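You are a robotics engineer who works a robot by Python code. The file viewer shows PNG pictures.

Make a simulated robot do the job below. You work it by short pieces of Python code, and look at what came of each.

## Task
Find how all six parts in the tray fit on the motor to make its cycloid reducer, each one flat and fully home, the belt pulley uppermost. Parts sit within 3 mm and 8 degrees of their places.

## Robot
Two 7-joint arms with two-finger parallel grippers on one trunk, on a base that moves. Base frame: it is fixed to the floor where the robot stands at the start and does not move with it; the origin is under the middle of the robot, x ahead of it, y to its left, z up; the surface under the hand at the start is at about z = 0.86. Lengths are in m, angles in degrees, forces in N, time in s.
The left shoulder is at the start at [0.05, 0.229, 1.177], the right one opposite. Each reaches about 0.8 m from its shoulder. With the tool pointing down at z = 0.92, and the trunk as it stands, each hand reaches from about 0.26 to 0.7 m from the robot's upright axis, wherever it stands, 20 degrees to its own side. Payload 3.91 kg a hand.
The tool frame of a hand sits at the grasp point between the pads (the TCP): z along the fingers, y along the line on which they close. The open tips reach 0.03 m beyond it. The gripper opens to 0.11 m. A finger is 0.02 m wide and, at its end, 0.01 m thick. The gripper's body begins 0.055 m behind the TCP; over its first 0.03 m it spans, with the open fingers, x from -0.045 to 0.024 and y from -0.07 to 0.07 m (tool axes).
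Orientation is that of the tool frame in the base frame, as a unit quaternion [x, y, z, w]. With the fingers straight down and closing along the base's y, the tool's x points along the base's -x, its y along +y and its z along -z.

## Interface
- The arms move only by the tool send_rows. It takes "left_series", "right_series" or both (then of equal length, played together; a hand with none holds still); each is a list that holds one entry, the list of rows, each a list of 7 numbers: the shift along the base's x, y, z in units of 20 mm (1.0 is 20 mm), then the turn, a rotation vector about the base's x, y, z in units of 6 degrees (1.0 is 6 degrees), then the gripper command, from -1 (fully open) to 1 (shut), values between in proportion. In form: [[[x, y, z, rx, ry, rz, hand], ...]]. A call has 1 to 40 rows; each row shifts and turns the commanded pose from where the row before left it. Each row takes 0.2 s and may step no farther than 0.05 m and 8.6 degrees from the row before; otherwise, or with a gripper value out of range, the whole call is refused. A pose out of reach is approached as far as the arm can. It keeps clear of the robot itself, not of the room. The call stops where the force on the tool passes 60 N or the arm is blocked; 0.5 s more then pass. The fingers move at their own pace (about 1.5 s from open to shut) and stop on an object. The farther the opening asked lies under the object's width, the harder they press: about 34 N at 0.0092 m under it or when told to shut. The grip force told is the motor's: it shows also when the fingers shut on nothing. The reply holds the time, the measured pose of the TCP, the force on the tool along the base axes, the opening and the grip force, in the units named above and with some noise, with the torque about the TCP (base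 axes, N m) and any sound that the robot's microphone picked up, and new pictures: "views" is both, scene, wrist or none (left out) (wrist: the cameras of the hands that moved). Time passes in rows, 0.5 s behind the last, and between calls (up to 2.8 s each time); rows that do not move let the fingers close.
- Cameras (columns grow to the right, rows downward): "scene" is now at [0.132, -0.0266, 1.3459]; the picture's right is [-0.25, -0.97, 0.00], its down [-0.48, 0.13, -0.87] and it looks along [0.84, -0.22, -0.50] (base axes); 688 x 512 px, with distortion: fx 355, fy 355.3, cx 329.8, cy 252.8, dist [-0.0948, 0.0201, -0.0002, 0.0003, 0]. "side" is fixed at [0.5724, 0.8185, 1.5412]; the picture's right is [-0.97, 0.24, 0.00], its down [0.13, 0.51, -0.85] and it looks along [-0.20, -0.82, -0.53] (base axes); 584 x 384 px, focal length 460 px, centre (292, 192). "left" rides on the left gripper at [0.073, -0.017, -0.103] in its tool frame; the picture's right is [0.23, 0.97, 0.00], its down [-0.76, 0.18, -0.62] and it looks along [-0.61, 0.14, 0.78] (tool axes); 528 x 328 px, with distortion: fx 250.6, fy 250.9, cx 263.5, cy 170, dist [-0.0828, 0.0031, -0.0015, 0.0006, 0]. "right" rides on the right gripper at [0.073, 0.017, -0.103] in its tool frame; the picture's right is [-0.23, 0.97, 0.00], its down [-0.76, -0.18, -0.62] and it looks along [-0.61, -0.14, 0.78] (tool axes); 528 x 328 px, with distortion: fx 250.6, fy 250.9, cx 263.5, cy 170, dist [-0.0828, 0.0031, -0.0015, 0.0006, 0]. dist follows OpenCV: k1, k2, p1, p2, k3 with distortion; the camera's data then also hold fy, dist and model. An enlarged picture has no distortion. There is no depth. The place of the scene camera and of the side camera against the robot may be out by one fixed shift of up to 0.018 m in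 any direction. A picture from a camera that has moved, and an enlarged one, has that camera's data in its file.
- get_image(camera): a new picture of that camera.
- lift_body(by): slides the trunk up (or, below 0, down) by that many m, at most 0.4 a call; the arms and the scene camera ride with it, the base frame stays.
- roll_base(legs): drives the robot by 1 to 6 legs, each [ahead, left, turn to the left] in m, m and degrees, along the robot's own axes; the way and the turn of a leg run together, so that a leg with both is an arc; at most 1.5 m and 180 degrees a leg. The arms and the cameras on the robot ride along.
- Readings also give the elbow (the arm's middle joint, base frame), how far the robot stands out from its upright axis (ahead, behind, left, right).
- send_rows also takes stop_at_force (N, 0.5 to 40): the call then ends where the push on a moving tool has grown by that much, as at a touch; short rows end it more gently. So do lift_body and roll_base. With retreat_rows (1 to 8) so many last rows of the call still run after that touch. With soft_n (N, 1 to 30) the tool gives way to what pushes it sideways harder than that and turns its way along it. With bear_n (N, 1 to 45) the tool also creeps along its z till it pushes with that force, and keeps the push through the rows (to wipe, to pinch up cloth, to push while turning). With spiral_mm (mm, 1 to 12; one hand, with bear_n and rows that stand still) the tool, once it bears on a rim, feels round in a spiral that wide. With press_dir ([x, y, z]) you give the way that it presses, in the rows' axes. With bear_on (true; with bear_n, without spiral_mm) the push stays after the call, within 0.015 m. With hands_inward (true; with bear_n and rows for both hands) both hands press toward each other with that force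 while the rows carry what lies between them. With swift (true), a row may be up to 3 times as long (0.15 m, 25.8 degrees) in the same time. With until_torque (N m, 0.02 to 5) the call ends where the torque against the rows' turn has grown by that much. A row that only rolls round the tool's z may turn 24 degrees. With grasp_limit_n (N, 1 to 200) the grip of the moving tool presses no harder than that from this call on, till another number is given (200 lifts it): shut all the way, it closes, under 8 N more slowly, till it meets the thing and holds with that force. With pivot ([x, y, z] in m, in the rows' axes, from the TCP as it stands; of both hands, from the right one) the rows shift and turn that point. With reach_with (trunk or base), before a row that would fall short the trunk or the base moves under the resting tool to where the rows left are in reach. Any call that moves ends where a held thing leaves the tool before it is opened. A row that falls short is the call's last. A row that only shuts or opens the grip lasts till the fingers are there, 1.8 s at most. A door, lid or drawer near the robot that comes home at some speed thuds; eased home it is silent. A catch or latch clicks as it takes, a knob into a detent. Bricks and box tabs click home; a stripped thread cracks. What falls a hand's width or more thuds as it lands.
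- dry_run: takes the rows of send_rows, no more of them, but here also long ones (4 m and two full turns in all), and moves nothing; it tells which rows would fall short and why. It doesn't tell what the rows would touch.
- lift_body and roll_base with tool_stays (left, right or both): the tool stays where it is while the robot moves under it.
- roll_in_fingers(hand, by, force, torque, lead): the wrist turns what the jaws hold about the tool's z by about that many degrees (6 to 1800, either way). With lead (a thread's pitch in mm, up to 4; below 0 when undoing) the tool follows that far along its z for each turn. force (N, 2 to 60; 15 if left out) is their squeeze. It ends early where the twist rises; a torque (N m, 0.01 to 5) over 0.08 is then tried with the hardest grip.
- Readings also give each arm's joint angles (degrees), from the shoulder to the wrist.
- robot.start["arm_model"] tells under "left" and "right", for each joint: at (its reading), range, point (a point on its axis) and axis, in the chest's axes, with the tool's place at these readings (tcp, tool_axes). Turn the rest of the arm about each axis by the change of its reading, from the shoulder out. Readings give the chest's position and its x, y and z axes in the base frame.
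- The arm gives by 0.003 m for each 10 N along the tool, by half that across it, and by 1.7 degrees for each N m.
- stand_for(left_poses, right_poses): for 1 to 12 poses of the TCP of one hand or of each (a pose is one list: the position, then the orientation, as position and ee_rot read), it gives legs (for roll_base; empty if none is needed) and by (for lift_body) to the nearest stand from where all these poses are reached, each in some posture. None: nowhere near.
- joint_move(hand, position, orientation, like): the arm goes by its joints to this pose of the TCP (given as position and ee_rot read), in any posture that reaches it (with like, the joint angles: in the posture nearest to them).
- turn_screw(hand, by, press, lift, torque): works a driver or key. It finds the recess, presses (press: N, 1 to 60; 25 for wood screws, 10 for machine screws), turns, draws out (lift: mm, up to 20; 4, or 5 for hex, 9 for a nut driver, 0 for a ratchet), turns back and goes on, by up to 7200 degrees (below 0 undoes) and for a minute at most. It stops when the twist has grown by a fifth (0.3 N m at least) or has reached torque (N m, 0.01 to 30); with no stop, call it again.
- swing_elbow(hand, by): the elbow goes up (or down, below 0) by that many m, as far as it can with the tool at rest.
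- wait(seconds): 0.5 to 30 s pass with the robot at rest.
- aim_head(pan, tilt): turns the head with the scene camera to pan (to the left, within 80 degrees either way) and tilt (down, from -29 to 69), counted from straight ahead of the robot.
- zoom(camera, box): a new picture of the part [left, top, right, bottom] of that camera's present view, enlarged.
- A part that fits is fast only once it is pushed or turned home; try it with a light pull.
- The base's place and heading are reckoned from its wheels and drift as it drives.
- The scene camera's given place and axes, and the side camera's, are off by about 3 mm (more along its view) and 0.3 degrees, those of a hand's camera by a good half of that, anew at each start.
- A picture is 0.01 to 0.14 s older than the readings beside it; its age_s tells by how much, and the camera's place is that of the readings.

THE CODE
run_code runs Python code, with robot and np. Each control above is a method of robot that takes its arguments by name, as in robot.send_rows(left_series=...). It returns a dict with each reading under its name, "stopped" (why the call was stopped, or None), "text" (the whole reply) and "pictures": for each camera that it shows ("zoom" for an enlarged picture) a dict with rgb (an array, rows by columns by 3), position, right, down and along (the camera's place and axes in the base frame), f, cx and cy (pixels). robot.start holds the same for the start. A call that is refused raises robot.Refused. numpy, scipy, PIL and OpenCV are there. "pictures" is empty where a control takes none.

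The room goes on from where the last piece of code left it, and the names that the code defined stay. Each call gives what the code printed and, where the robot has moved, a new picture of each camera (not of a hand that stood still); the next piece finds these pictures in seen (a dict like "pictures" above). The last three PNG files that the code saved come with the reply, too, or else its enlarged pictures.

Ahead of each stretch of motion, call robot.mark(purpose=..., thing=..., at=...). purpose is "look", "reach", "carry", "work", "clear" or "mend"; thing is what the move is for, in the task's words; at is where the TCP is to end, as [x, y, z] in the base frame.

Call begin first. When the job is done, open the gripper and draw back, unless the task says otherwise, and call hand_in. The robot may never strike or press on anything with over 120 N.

Request:
begin()

```text
The code runs in /workdir/runs/start0.
time: 0.0
left_position: [0.4903, 0.1148, 1.1846]
left_ee_rot: [-0.001, 1.0, 0.0, 0.0]
left_force: [0.0, -0.6, 0.4]
left_torque: [0.0, 0.0, -0.01]
left_finger_gap: 0.11
left_gripper_force: 0.1
left_joint angles: [110.4, 25.2, -83.8, 79.1, -74.1, 107.6, -122.6]
left_elbow: [0.3206, 0.3436, 1.2791]
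right_position: [0.4094, -0.2524, 1.1948]
right_ee_rot: [0.001, 1.0, 0.001, -0.001]
right_force: [0.1, 0.8, 0.7]
right_torque: [0.0, 0.03, 0.03]
right_finger_gap: 0.11
right_gripper_force: 0.0
right_joint angles: [109.9, 52.7, -76.7, 102.1, -70.5, 115.2, -124.6]
right_elbow: [0.2417, -0.4672, 1.2502]
trunk travel left (down, up): [-0.397, 0.106]
robot x, y, heading: [0.0005, 0.0019, 0.0]
stands out: [0.537, 0.295, 0.409, 0.531]
chest position: [0.0008, 0.0008, 1.1773]
chest axes: [[1.0, 0.0, 0.0], [0.0, 1.0, 0.0], [0.0, 0.0, 1.0]]
head pan, tilt: [-14.5, 29.9]
at 0 s; pictures: scene, right, left, side
```

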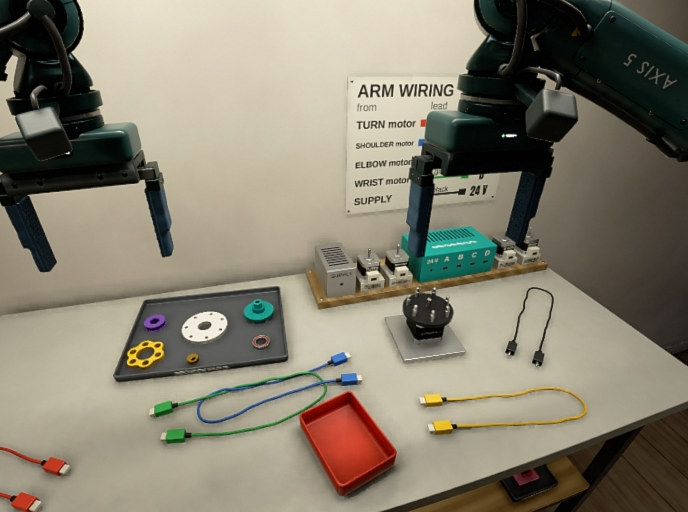

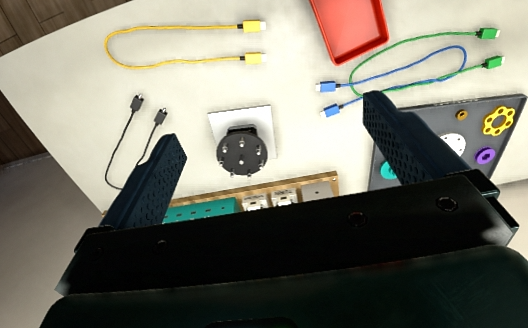

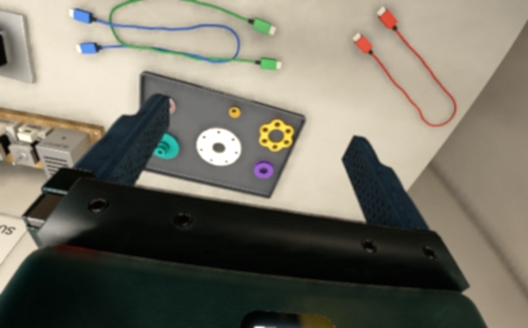

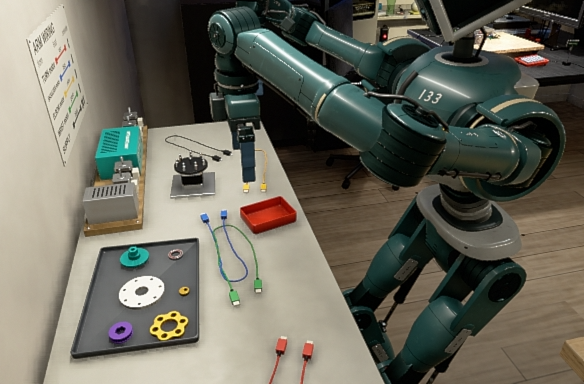

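```python
from PIL import Image
import cv2
def sv(p,name): Image.fromarray(np.asarray(p['rgb']).astype(np.uint8)).save(name)
z1=robot.zoom(camera='scene',box=[105,270,305,400]); sv(z1['pictures']['zoom'],'a.png')
z2=robot.zoom(camera='scene',box=[380,275,480,370]); sv(z2['pictures']['zoom'],'b.png')
z3=robot.zoom(camera='right',box=[195,95,295,190]); sv(z3['pictures']['zoom'],'c.png')
print(z1['text']); print({k:(v if k!='rgb' else v.shape) for k,v in z1['pictures']['zoom'].items()})
print(robot.start.keys()); print({k:(v if k!='rgb' else v.shape) for k,v in robot.start['pictures']['scene'].items()})
print(robot.start['arm_model'])
```

```text
3.24 times; it has an f, cx and cy of its own
{'position': array([ 0.132 , -0.0266,  1.3459]), 'right': array([-0.2508, -0.968 ,  0.    ]), 'down': array([-0.4828,  0.1251, -0.8668]), 'along': array([ 0.8391, -0.2174, -0.4987]), 'f': 1148.5, 'cx': 768.1, 'cy': -24.4, 'age_s': 0.025, 'rgb': (510, 688, 3)}
dict_keys(['stopped', 'text', 'time', 'left_position', 'left_ee_rot', 'left_force', 'left_torque', 'left_finger_gap', 'left_gripper_force', 'left_joint angles', 'left_elbow', 'right_position', 'right_ee_rot', 'right_force', 'right_torque', 'right_finger_gap', 'right_gripper_force', 'right_joint angles', 'right_elbow', 'trunk travel left (down, up)', 'robot x, y, heading', 'stands out', 'chest position', 'chest axes', 'head pan, tilt', 'pictures', 'arm_model'])
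{'position': array([ 0.132 , -0.0266,  1.3459]), 'right': array([-0.2508, -0.968 ,  0.    ]), 'down': array([-0.4828,  0.1251, -0.8668]), 'along': array([ 0.8391, -0.2174, -0.4987]), 'f': 355.0, 'cx': 329.8, 'cy': 252.8, 'fy': 355.3, 'dist': array([-0.0948,  0.0201, -0.0002,  0.0003,  0.    ]), 'model': 'radial', 'age_s': 0.025, 'rgb': (512, 688, 3)}
{'left': {'at': [110.35, 25.24, -83.81, 79.1, -74.07, 107.64, -122.56], 'range': [[-66.0, 170.0], [-23.0, 147.0], [-147.0, 147.0], [2.0, 144.0], [-164.0, 164.0], [-115.0, 115.0], [-172.0, 172.0]], 'point': [[0.05, 0.1646, 0.0], [0.05, 0.229, 0.0], [0.1289, 0.2686, 0.0293], [0.3201, 0.3432, 0.1025], [0.3847, 0.2779, 0.1369], [0.4895, 0.1142, 0.1988], [0.4896, 0.1142, 0.1438]], 'axis': [[0.0, -1.0, 0.0], [-0.3478, 0.0, 0.9376], [-0.8481, -0.4263, -0.3146], [0.3889, -0.0975, -0.9161], [-0.5137, 0.8025, -0.3035], [0.8421, 0.5393, 0.0006], [-0.0007, 0.0, 1.0]], 'slides': [False, False, False, False, False, False, False], 'tcp': [0.4896, 0.1142, 0.0088], 'tool_axes': [[-1.0, -0.0013, -0.0007], [-0.0013, 1.0, 0.0], [0.0007, 0.0, -1.0]]}, 'right': {'at': [109.88, 52.67, -76.69, 102.07, -70.48, 115.16, -124.64], 'range': [[-66.0, 170.0], [-23.0, 147.0], [-147.0, 147.0], [2.0, 144.0], [-164.0, 164.0], [-115.0, 115.0], [-172.0, 172.0]], 'point': [[0.05, -0.1646, 0.0], [0.05, -0.229, 0.0], [0.103, -0.3029, 0.0192], [0.2398, -0.4637, 0.0735], [0.3032, -0.4054, 0.1204], [0.4084, -0.2538, 0.2073], [0.4084, -0.2537, 0.1523]], 'axis': [[0.0, -1.0, 0.0], [0.34, 0.0, -0.9404], [0.5703, -0.7951, 0.2062], [-0.5031, -0.1397, 0.8529], [0.5157, 0.7434, 0.4259], [-0.8217, 0.5699, 0.0004], [0.0002, 0.0009, -1.0]], 'slides': [False, False, False, False, False, False, False], 'tcp': [0.4084, -0.2536, 0.0173], 'tool_axes': [[-1.0, 0.0017, -0.0001], [0.0017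, 1.0, 0.0009], [0.0002, 0.0009, -1.0]]}}
at 0 s; pictures: a.png, b.png, c.png
```

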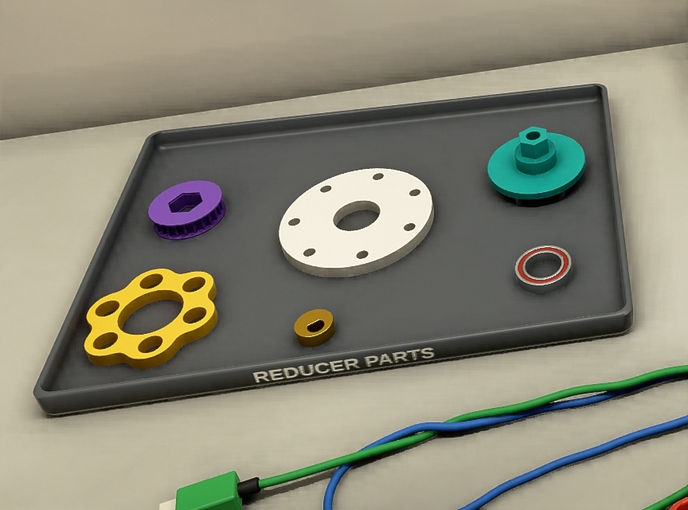

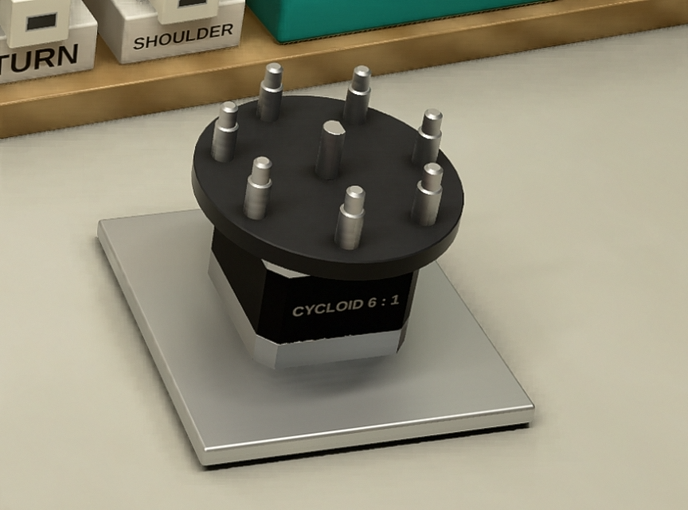

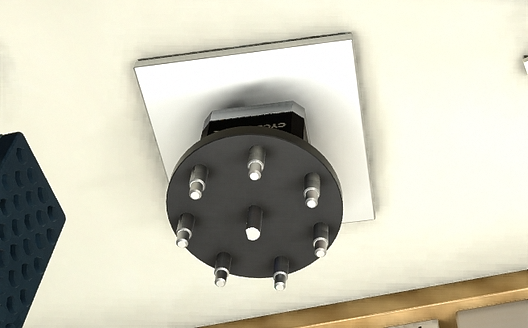

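```python
def Z(cam,box):
    return robot.zoom(camera=cam,box=[float(b) for b in box])['pictures']['zoom']
def ZC(cam,u,v,w):
    H,W={'scene':(512,688),'side':(384,584),'left':(328,528),'right':(328,528)}[cam]
    h=w*H/W
    return Z(cam,[u-w/2,v-h/2,u+w/2,v+h/2])
def mosaic(ps,name,cols=2):
    ims=[np.asarray(p['rgb'] if isinstance(p,dict) else p).astype(np.uint8) for p in ps]
    H=max(i.shape[0] for i in ims);W=max(i.shape[1] for i in ims)
    rows=(len(ims)+cols-1)//cols
    M=np.zeros((H*rows,W*cols,3),np.uint8)
    for k,i in enumerate(ims): M[(k//cols)*H:(k//cols)*H+i.shape[0],(k%cols)*W:(k%cols)*W+i.shape[1]]=i
    Image.fromarray(M).save(name)
S0={}
for n,(u,v,w) in dict(cam=(193,358,40),bear=(261,342,40),disc=(145,354,64),hub=(259,311,56),cover=(204,326,70),pul=(155,322,48)).items():
    S0[n]=ZC('scene',u,v,w); print(n,S0[n]['f'],S0[n]['rgb'].shape)
mosaic([S0[k] for k in ['cam','bear','disc','hub']],'a.png')
D0={}
for n,(u,v,w) in dict(cam=(184,291,40),bear=(175,255,40),disc=(169,326,64),hub=(135,257,56),cover=(141,291,70),pul=(120,331,48)).items():
    D0[n]=ZC('side',u,v,w); print(n,D0[n]['f'],D0[n]['rgb'].shape)
mosaic([D0[k] for k in ['cam','bear','disc','hub','cover','pul']],'b.png')
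mosaic([S0[k] for k in ['cover','pul']],'c.png')
```

```text
cam 4836.5 (510, 688, 3)
bear 4836.5 (510, 688, 3)
disc 3432.0 (510, 688, 3)
hub 4261.3 (510, 688, 3)
cover 3314.3 (510, 688, 3)
pul 4663.8 (510, 688, 3)
cam 6687.6 (384, 584, 3)
bear 6687.6 (384, 584, 3)
disc 4195.4 (384, 584, 3)
hub 4794.8 (384, 584, 3)
cover 3835.8 (384, 584, 3)
pul 5587.1 (384, 584, 3)
at 0 s; pictures: a.png, b.png, c.png
```

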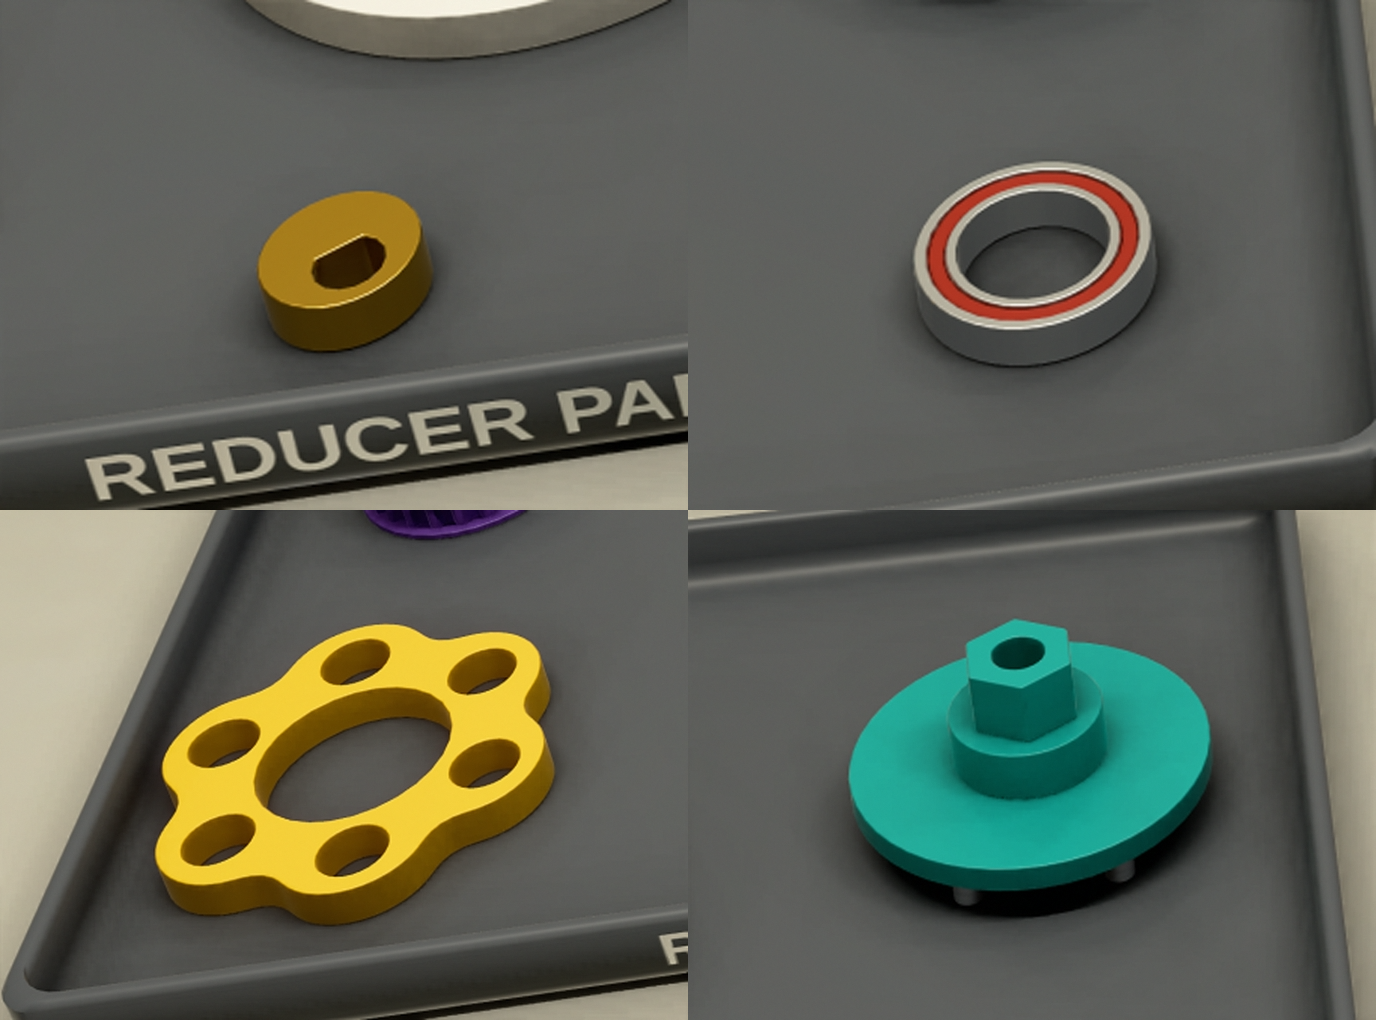

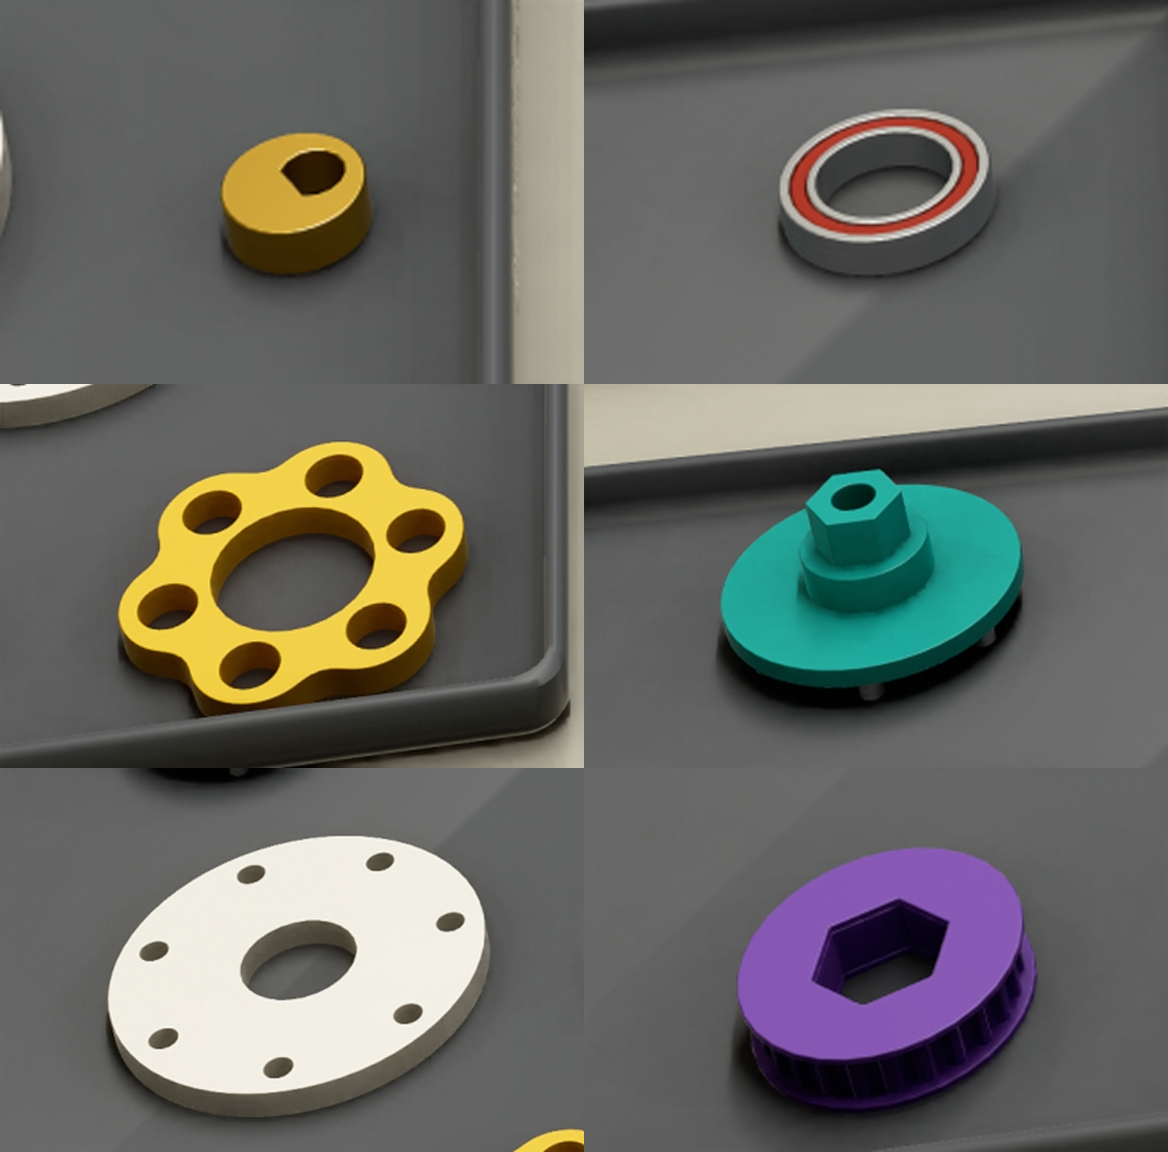

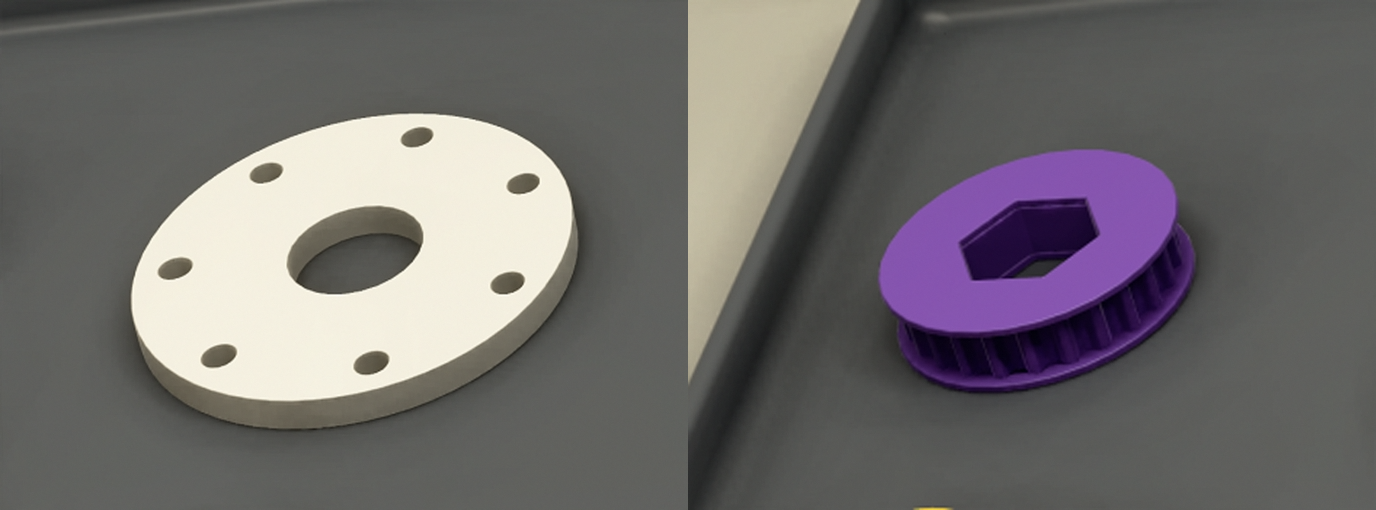

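```python
M0={'scene':ZC('scene',428,308,66),'side':ZC('side',191,166,56),'right':ZC('right',242,153,88)}
mosaic([M0['scene'],M0['side'],M0['right'],ZC('right',243,162,30)],'a.png')
L0={}
for n,(u,v,w) in dict(cam=(235,112,50),disc=(276,135,80),hub=(166,147,70),cover=(218,147,90),pul=(263,170,60)).items():
    L0[n]=ZC('left',u,v,w)
mosaic([L0[k] for k in L0],'b.png')
R0={}
for n,(u,v,w) in dict(cam=(461,115,50),disc=(496,121,60),cover=(452,146,70),pul=(485,156,60)).items():
    R0[n]=ZC('right',u,v,w)
mosaic([R0[k] for k in R0],'c.png')
for p in [M0['right'],L0['cam'],M0['side']]: print({k:(v if k!='rgb' else v.shape) for k,v in p.items()})
```

```text
{'position': array([ 0.3358, -0.2373,  1.298 ]), 'right': array([ 2.300e-01,  9.732e-01, -5.000e-04]), 'down': array([ 0.7613, -0.1796,  0.623 ]), 'along': array([ 0.6062, -0.1436, -0.7822]), 'f': 1493.5, 'cx': 393.3, 'cy': 266.1, 'age_s': 0.022, 'rgb': (328, 528, 3)}
{'position': array([0.4173, 0.0981, 1.2885]), 'right': array([-2.276e-01,  9.737e-01,  8.000e-04]), 'down': array([0.7615, 0.1774, 0.6234]), 'along': array([ 0.6069,  0.1425, -0.7819]), 'f': 2603.9, 'cx': 563.1, 'cy': 770.3, 'age_s': 0.03, 'rgb': (328, 528, 3)}
{'position': array([0.5724, 0.8185, 1.5412]), 'right': array([-0.971,  0.239,  0.   ]), 'down': array([ 0.126 ,  0.5121, -0.8496]), 'along': array([-0.203 , -0.825 , -0.5274]), 'f': 4794.8, 'cx': 1345.3, 'cy': 463.1, 'age_s': 0.05, 'rgb': (384, 584, 3)}
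at 0 s; pictures: a.png, b.png, c.png
```

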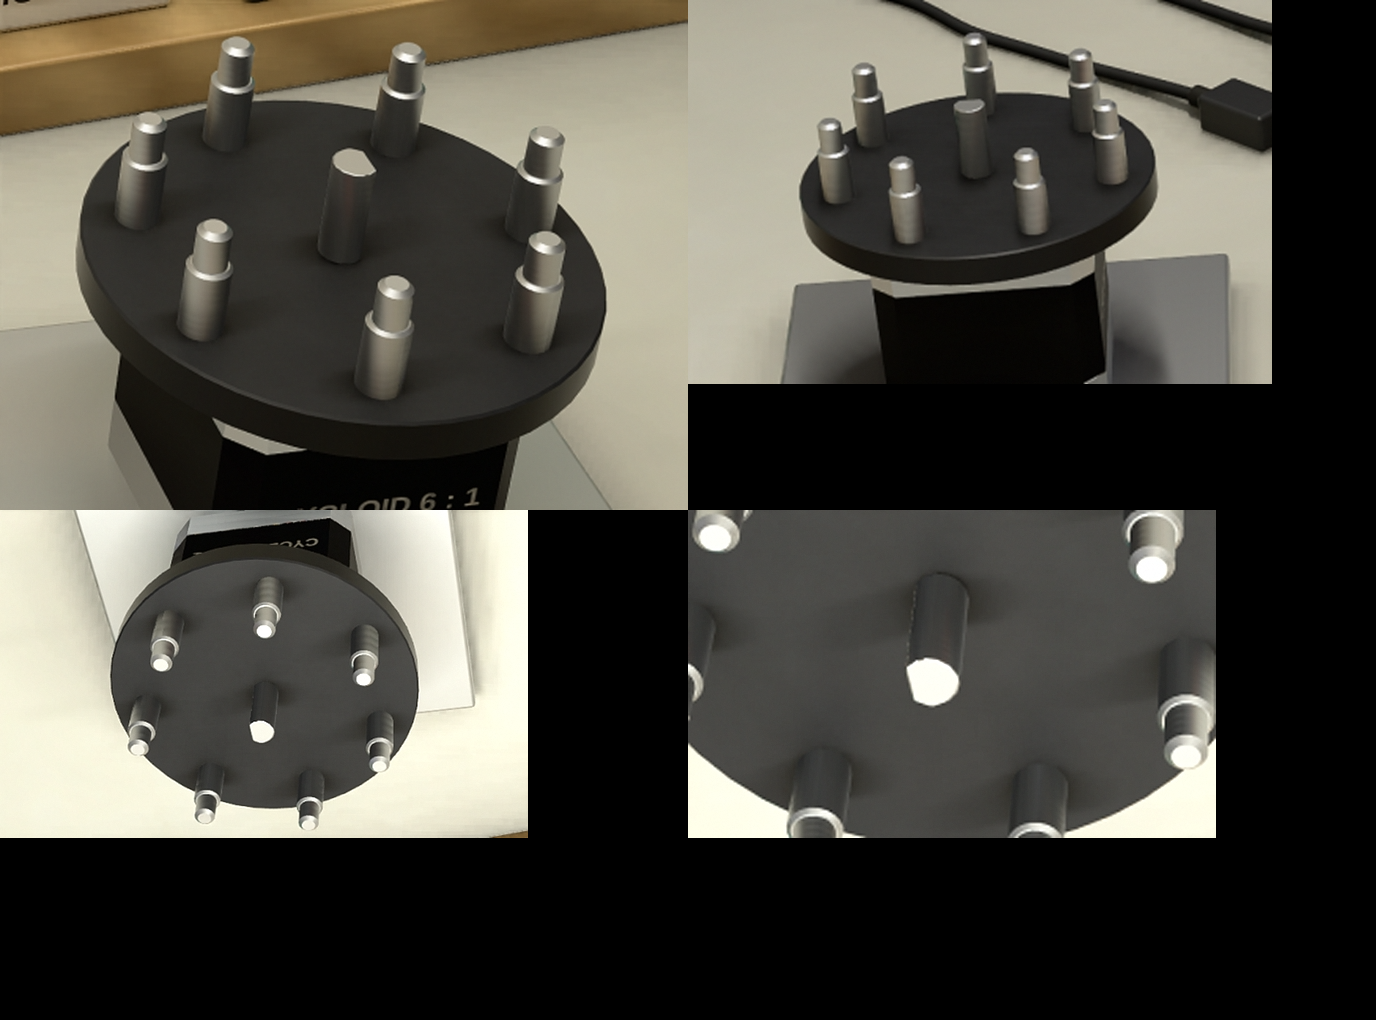

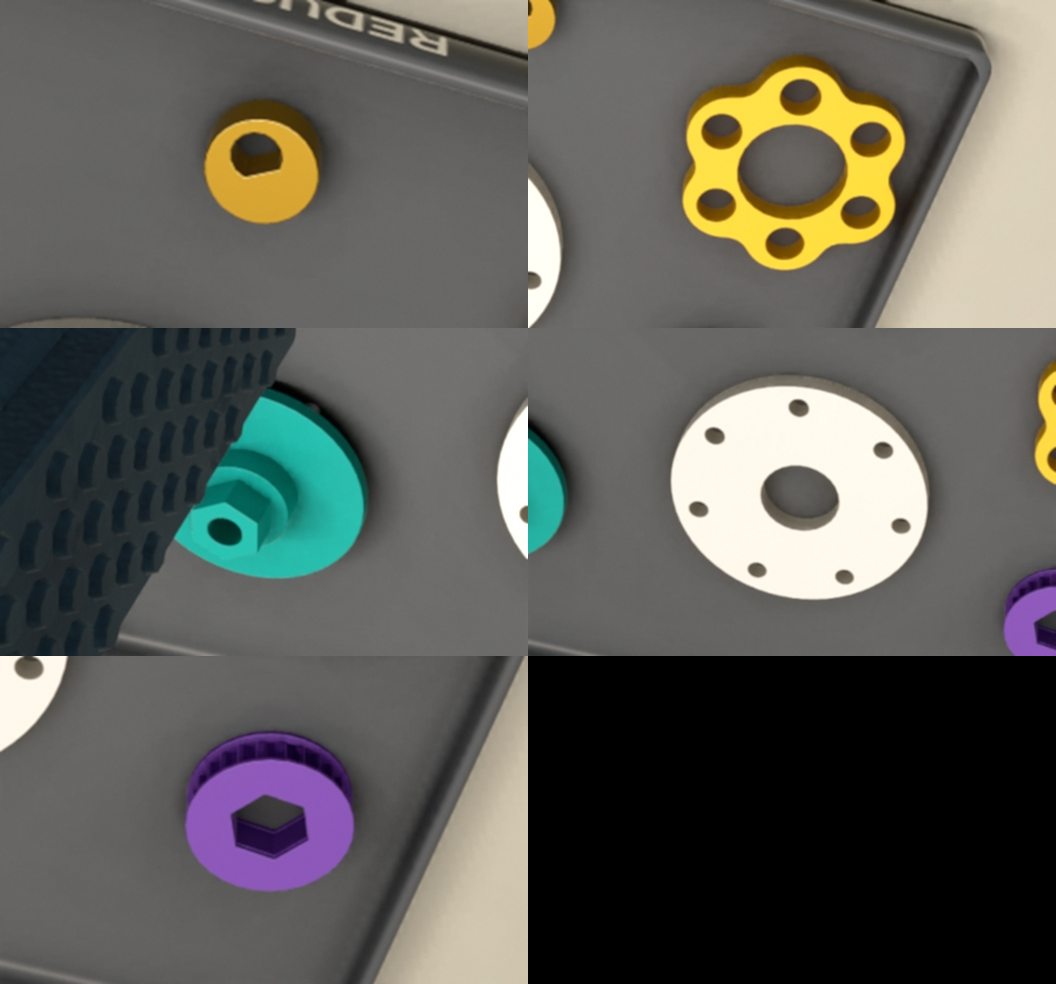

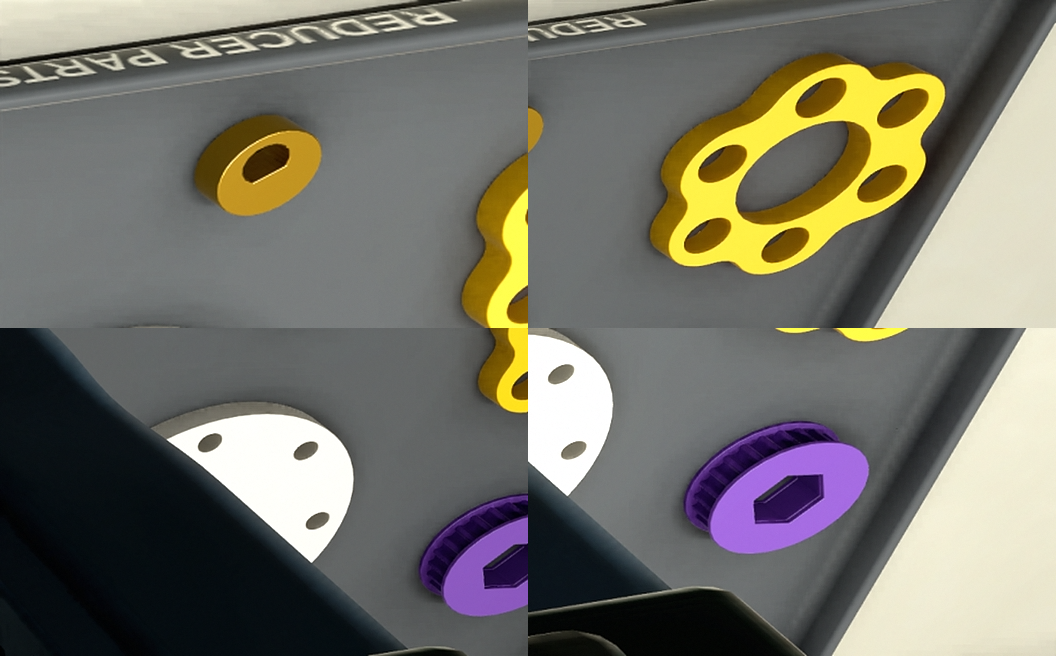

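```python
from scipy.optimize import least_squares
from scipy.spatial.transform import Rotation as Rot
from scipy import ndimage as ndi
np.set_printoptions(precision=4,suppress=True,linewidth=160)
def camR(p):
    R=np.array([p['right'],p['down'],p['along']],float)
    U,_,Vt=np.linalg.svd(R); return U@Vt
def proj(p,X):
    X=np.atleast_2d(X); c=(X-p['position'])@camR(p).T
    x=c[:,0]/c[:,2];y=c[:,1]/c[:,2]
    if 'dist' in p:
        k1,k2,p1,p2,k3=p['dist'];r2=x*x+y*y;g=1+k1*r2+k2*r2**2+k3*r2**3
        x,y=x*g+2*p1*x*y+p2*(r2+2*x*x),y*g+p1*(r2+2*y*y)+2*p2*x*y
    return np.c_[p['f']*x+p['cx'],p.get('fy',p['f'])*y+p['cy']]
def ray(p,uv):
    uv=np.atleast_2d(uv).astype(float)
    d=np.c_[(uv[:,0]-p['cx'])/p['f'],(uv[:,1]-p['cy'])/p.get('fy',p['f']),np.ones(len(uv))]@camR(p)
    return d/np.linalg.norm(d,axis=1)[:,None]
def onz(p,uv,z):
    d=ray(p,uv);t=(z-p['position'][2])/d[:,2];return p['position']+d*t[:,None]
def tri(obs):
    A=np.zeros((3,3));b=np.zeros(3)
    for p,uv in obs:
        d=ray(p,uv)[0];M=np.eye(3)-np.outer(d,d);A+=M;b+=M@p['position']
    X=np.linalg.solve(A,b)
    return X,[round(1000*float(np.linalg.norm(np.cross(X-p['position'],ray(p,uv)[0]))),2) for p,uv in obs]
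ps=[(237,45),(408,50),(546,135),(546,240),(395,286),(214,228),(149,121),(353,162)]
pr=[(308,313),(205,307),(137,238),(161,154),(264,121),(363,168),(379,255),(261,221)]
for a,b in zip(ps,pr):
    X,e=tri([(M0['scene'],a),(M0['right'],b)]);print(X,e,proj(M0['side'],X))
print('cam',tri([(L0['cam'],(262,171)),(R0['cam'],(269,172))]),tri([(S0['cam'],(341,249)),(D0['cam'],(294,184))]))
print('disc',tri([(L0['disc'],(792-528,172)),(R0['disc'],(803-528,173))]),tri([(S0['disc'],(354,754-510)),(D0['disc'],(293,569-384))]))
print('pul',tri([(L0['pul'],(270,826-656)),(R0['pul'],(789-528,499-328))]),tri([(S0['pul'],(1029-688,239)),(D0['pul'],(881-584,951-768))]))
```

```text
[ 0.6182 -0.3285  0.9528] [3.12, 3.12] [[120.6028 149.0101]]
[ 0.6073 -0.3576  0.9543] [2.98, 2.98] [[158.7404  89.1457]]
[ 0.5773 -0.3685  0.9548] [2.98, 2.98] [[271.4186  57.1874]]
[ 0.5504 -0.3521  0.9552] [2.72, 2.72] [[376.9179  71.9121]]
[ 0.5475 -0.3218  0.9535] [2.6, 2.6] [[397.1461 127.8129]]
[ 0.5695 -0.2992  0.9532] [2.82, 2.82] [[317.5873 178.3144]]
[ 0.6016 -0.3024  0.9522] [2.88, 2.88] [[189.9589 190.2887]]
[ 0.5813 -0.3325  0.9524] [2.9, 2.9] [[264.156  127.4007]]
cam (array([0.6233, 0.0932, 0.8722]), [0.0, 0.0]) (array([0.6203, 0.0982, 0.8781]), [0.73, 0.73])
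disc (array([0.6536, 0.1784, 0.8729]), [0.16, 0.16]) (array([0.6514, 0.1844, 0.8776]), [1.06, 1.06])
pul (array([0.7398, 0.1741, 0.8761]), [0.46, 0.46]) (array([0.7374, 0.1799, 0.882 ]), [1.42, 1.42])
at 0 s; pictures: none, as the robot has not moved
```

```python
FS=Z('scene',[0,0,688,512]); FD=Z('side',[0,0,584,384])
sv(FS,'a.png'); 
FD2=Z('side',[292,192,584,384]); sv(FD2,'b.png')
print(FS['f'],FS['cx'],FS['cy'])
print(onz(FD,[(262,122),(375,380),(147,127),(50,380)],0.865))
def qdown(yaw):
    return (Rot.from_euler('z',yaw,degrees=True)*Rot.from_quat([0,1,0,0])).as_quat()
def P7(x,y,z,yaw): return [x,y,z]+[float(v) for v in qdown(yaw)]
print(tri([(S0['bear'],(1034-688,245)),(D0['bear'],(884-584,176))]),tri([(S0['hub'],(1017-688,653-510)),(D0['hub'],(853-584,496-384))]),tri([(S0['cover'],(355,250)),(D0['cover'],(298,960-768))]))
pts=[(0.623,0.093,0.895),(0.654,0.178,0.895),(0.74,0.174,0.895),(0.74,0.174,1.02),(0.583,-0.337,0.96),(0.583,-0.337,1.05)]
for h in ['left','right']:
  for yaw in (0,):
    r=robot.stand_for(**{h+'_poses':[P7(*p,yaw) for p in pts]}); print(h,r['text'])
```

```text
315.7 329.4 251.2
[[ 0.3025 -0.7419  0.865 ]
 [ 0.3198  0.376   0.865 ]
 [ 0.7141 -0.7965  0.865 ]
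 [ 0.8503  0.2454  0.865 ]]
(array([ 0.6338, -0.0248,  0.8776]), [0.83, 0.83]) (array([ 0.7212, -0.0284,  0.9042]), [1.38, 1.38]) (array([0.7035, 0.08  , 0.8782]), [1.3, 1.3])
left legs: [[0.0, -0.075, 0.0], [0.0, 0.0, -60.0]]
by: 0.0
right legs: [[0.0, 0.075, 0.0], [0.0, 0.0, 60.0]]
by: 0.0
at 0 s; pictures: scene, side, a.png, b.png
```

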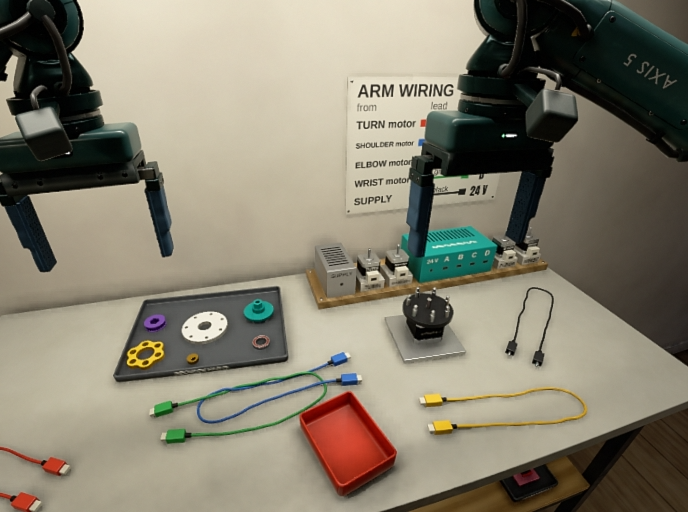

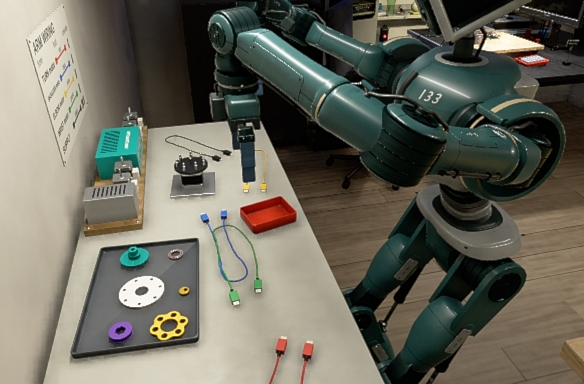

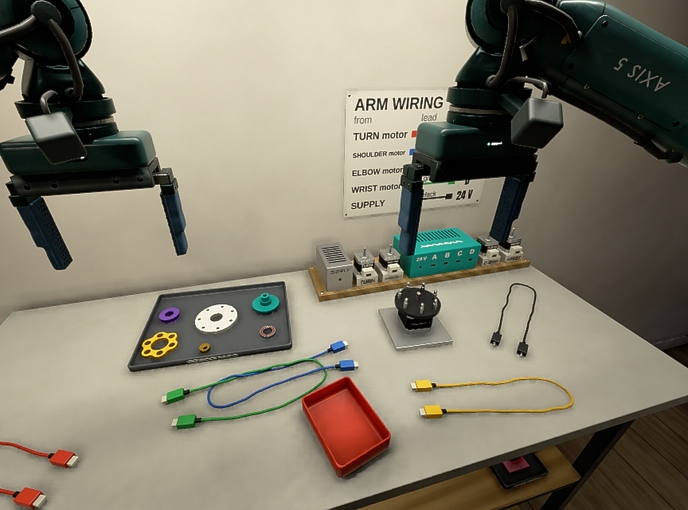

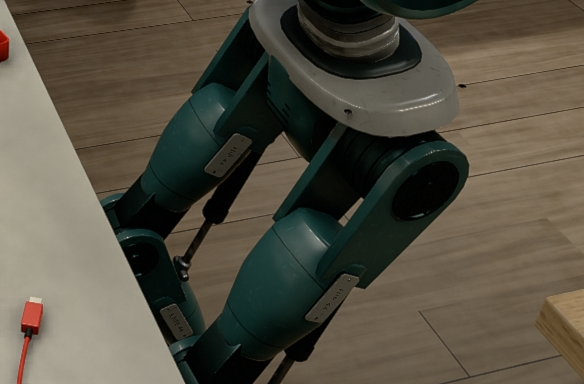

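```python
print(onz(FS,[(412,509),(687,397),(562,265),(12,311),(305,270)],0.865))
FS2=Z('scene',[400,380,688,512]); sv(FS2,'a.png')
FR=Z('right',[0,0,528,328]); sv(FR,'b.png')
for z in (0.15,0.2,0.25,0.3): print(z,onz(FS,[(580,478),(513,509)],z))
for z in (0.7,0.8,0.9): print(z,onz(FD,[(560,352),(566,340),(583,337)],z))
print(onz(FD,[(480,60),(583,95)],0.8), onz(FD,[(580,170)],0.0))
```

```text
[[ 0.2832 -0.1735  0.865 ]
 [ 0.3096 -0.6985  0.865 ]
 [ 0.6995 -0.8557  0.865 ]
 [ 0.8573  0.5389  0.865 ]
 [ 0.857  -0.1447  0.865 ]]
0.15 [[ 0.4446 -0.9821  0.15  ]
 [ 0.4284 -0.6989  0.15  ]]
0.2 [[ 0.4316 -0.9421  0.2   ]
 [ 0.416  -0.6708  0.2   ]]
0.25 [[ 0.4185 -0.9022  0.25  ]
 [ 0.4036 -0.6426  0.25  ]]
0.3 [[ 0.4054 -0.8622  0.3   ]
 [ 0.3912 -0.6145  0.3   ]]
0.7 [[-0.1688  0.2998  0.7   ]
 [-0.206   0.2747  0.7   ]
 [-0.2503  0.2767  0.7   ]]
0.8 [[-0.0806  0.3615  0.8   ]
 [-0.1135  0.3393  0.8   ]
 [-0.1525  0.3411  0.8   ]]
0.9 [[ 0.0075  0.4231  0.9   ]
 [-0.021   0.404   0.9   ]
 [-0.0547  0.4055  0.9   ]]
[[-1.0911 -1.4675  0.8   ]
 [-1.2248 -0.8459  0.8   ]] [[-2.0154 -1.3974  0.    ]]
at 0 s; pictures: a.png, b.png
```

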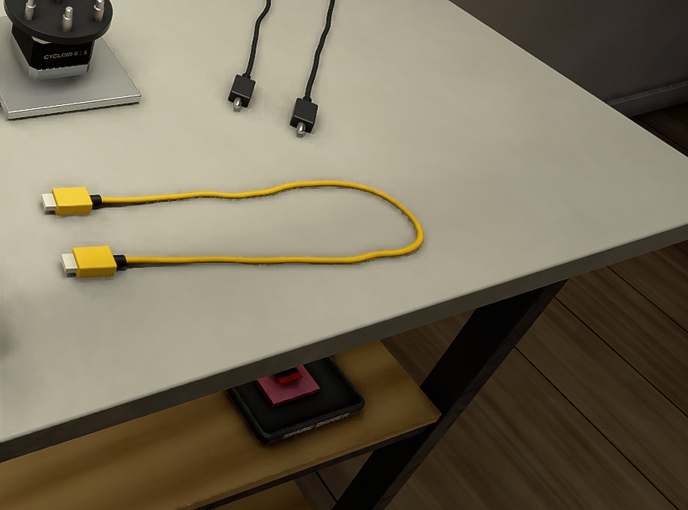

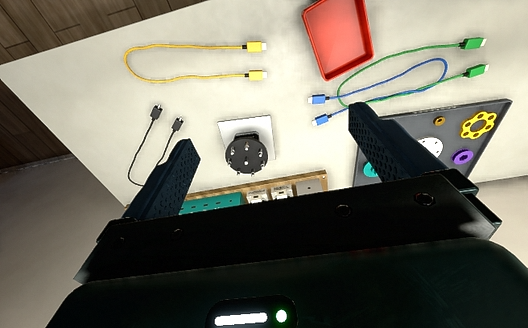

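```python
mosaic([Z('side',[484,310,584,384]),Z('scene',[480,440,600,512]),Z('side',[320,270,460,384]),Z('left',[0,0,528,328])],'a.png')
def pose(h,r=None):
    r=r or LAST
    return np.array(r[h+'_position'],float),Rot.from_quat(r[h+'_ee_rot'])
LAST=robot.start
def dry(h,tp,yaw):
    p,R=pose(h); d=(np.array(tp)-p)/0.02; rv=(Rot.from_quat(qdown(yaw))*R.inv()).as_rotvec(degrees=True)/6
    return robot.dry_run(**{h+'_series':[[list(map(float,[*d,*rv,-1]))]]})['text']
for tp in [(0.74,0.174,0.895),(0.723,-0.034,0.91),(0.583,-0.337,0.96),(0.583,-0.337,1.03)]:
    print(tp,dry('left',tp,0))
for tp in [(0.74,0.174,0.895),(0.723,-0.034,0.91),(0.623,0.093,0.895),(0.636,-0.03,0.895)]:
    print(tp,dry('right',tp,0))
```

```text
(0.74, 0.174, 0.895) left hand would fall short: row 1 (row 1: the arm is stretched; short by 0.129 m and 0.0 degrees; no clear posture reaches the last pose from here; it does with the base 0.2 m ahead and 0.0 to the left; with reach_with the robot looks for a place from which the rows are in reach)
(0.723, -0.034, 0.91) left hand would fall short: row 1 (row 1: the arm is stretched; short by 0.162 m and 0.0 degrees; no clear posture reaches the last pose from here; it does with the base 0.2 m ahead and 0.0 to the left; with reach_with the robot looks for a place from which the rows are in reach)
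(0.583, -0.337, 0.96) left hand would fall short: row 1 (row 1: joint 2 at its end (1 is at the shoulder); short by 0.246 m and 0.0 degrees; no clear posture reaches the last pose from here; it does with the base 0.212 m ahead and -0.212 to the left; with reach_with the robot looks for a place from which the rows are in reach)
(0.583, -0.337, 1.03) left hand would fall short: row 1 (row 1: joint 2 at its end (1 is at the shoulder); short by 0.241 m and 0.0 degrees; no clear posture reaches the last pose from here; it does with the base 0.212 m ahead and -0.212 to the left; with reach_with the robot looks for a place from which the rows are in reach)
(0.74, 0.174, 0.895) right hand would fall short: row 1 (row 1: joint 2, 4 at its end (1 is at the shoulder); short by 0.235 m and 0.0 degrees; no clear posture reaches the last pose from here; it does with the base 0.3 m ahead and 0.0 to the left; with reach_with the robot looks for a place from which the rows are in reach)
(0.723, -0.034, 0.91) right hand would fall short: row 1 (row 1: the arm is stretched; short by 0.116 m and 0.0 degrees; no clear posture reaches the last pose from here; it does with the base 0.2 m ahead and 0.0 to the left; with reach_with the robot looks for a place from which the rows are in reach)
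(0.623, 0.093, 0.895) right hand would fall short: row 1 (row 1: joint 2 at its end (1 is at the shoulder); short by 0.066 m and 0.0 degrees; no clear posture reaches the last pose from here; it does with the base 0.071 m ahead and 0.071 to the left; with reach_with the robot looks for a place from which the rows are in reach)
(0.636, -0.03, 0.895) right hand would fall short: row 1 (row 1: the arm is stretched; short by 0.017 m and 0.0 degrees; no clear posture reaches the last pose from here; it does with the base 0.1 m ahead and 0.0 to the left; it does with the tool turned by [21.0, -21.0, 0.0] degrees about the base axes; with reach_with the robot looks for a place from which the rows are in reach)
at 0 s; pictures: scene, side, a.png
```

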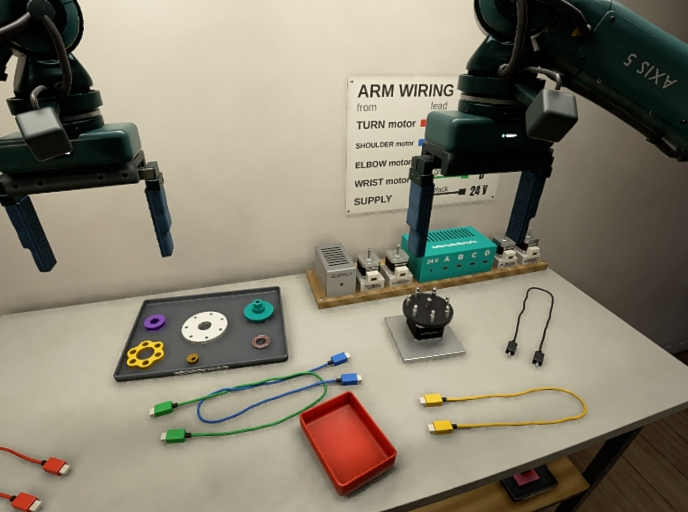

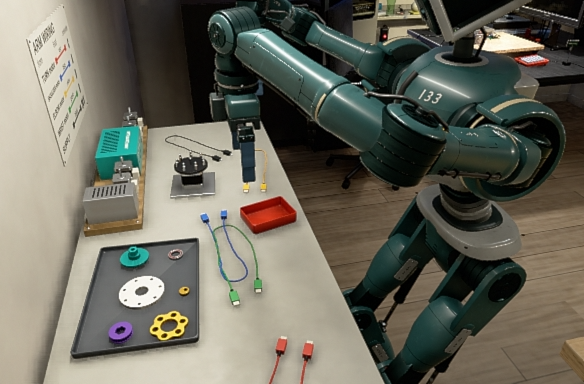

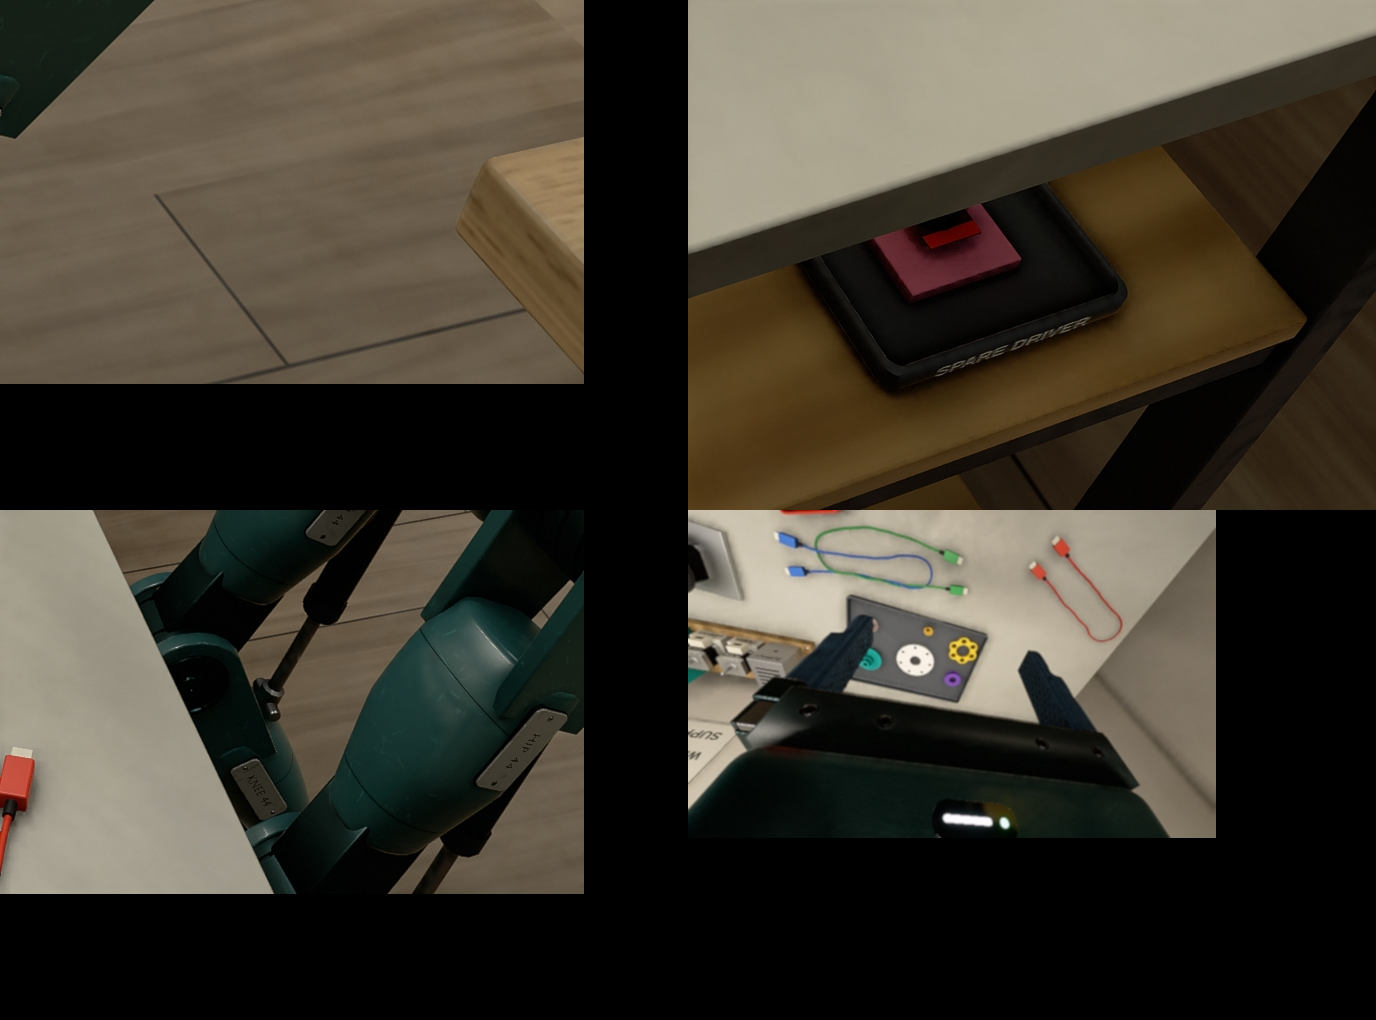

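```python
def ony(p,uv,y):
    d=ray(p,uv);t=(y-p['position'][1])/d[:,1];return p['position']+d*t[:,None]
for y in (-0.05,-0.08,-0.12): print(ony(FD,[(366,311),(358,303)],y))
for y in (0.17,0.2,0.23): print('hip',ony(FD,[(505,287),(526,277)],y))
for pts in ([(0.74,0.174,0.895)],[(0.70,0.229,0.895)],[(0.66,0.229,0.895)],[(0.765,0.18,0.895),(0.60,-0.355,0.96)],[(0.785,0.19,0.895),(0.61,-0.365,0.96)],[(0.81,0.19,0.895),(0.62,-0.375,0.96)]):
    print(pts,robot.stand_for(left_poses=[P7(*p,0) for p in pts])['text'])
for x in (0.65,0.7,0.75):
    print(x,robot.stand_for(left_poses=[P7(x,0.229,0.895,0)],right_poses=[P7(x,-0.229,0.895,0)])['text'])
```

```text
[[ 0.1386 -0.05    0.5488]
 [ 0.1662 -0.05    0.5875]]
[[ 0.1236 -0.08    0.5145]
 [ 0.1522 -0.08    0.5546]]
[[ 0.1036 -0.12    0.4688]
 [ 0.1335 -0.12    0.5106]]
hip [[-0.0956  0.17    0.792 ]
 [-0.1456  0.17    0.812 ]]
hip [[-0.0647  0.2     0.8267]
 [-0.1123  0.2     0.8457]]
hip [[-0.0338  0.23    0.8614]
 [-0.0791  0.23    0.8795]]
[(0.74, 0.174, 0.895)] legs: [[0.0, 0.075, 0.0], [0.0, 0.0, -60.0]]
by: -0.1
[(0.7, 0.229, 0.895)] legs: [[0.0, 0.075, 0.0], [0.0, 0.0, -60.0]]
by: 0.0
[(0.66, 0.229, 0.895)] legs: [[0.0, 0.0, -60.0]]
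by: 0.0
[(0.765, 0.18, 0.895), (0.6, -0.355, 0.96)] legs: [[0.0, -0.075, 0.0], [0.0, 0.0, -60.0]]
by: 0.0
[(0.785, 0.19, 0.895), (0.61, -0.365, 0.96)] legs: [[0.0, 0.075, 0.0], [0.0, 0.0, -90.0]]
by: -0.1
[(0.81, 0.19, 0.895), (0.62, -0.375, 0.96)] legs: None
by: None
0.65 legs: None
by: None
0.7 legs: None
by: None
0.75 legs: None
by: None
at 0 s; pictures: scene, side
```

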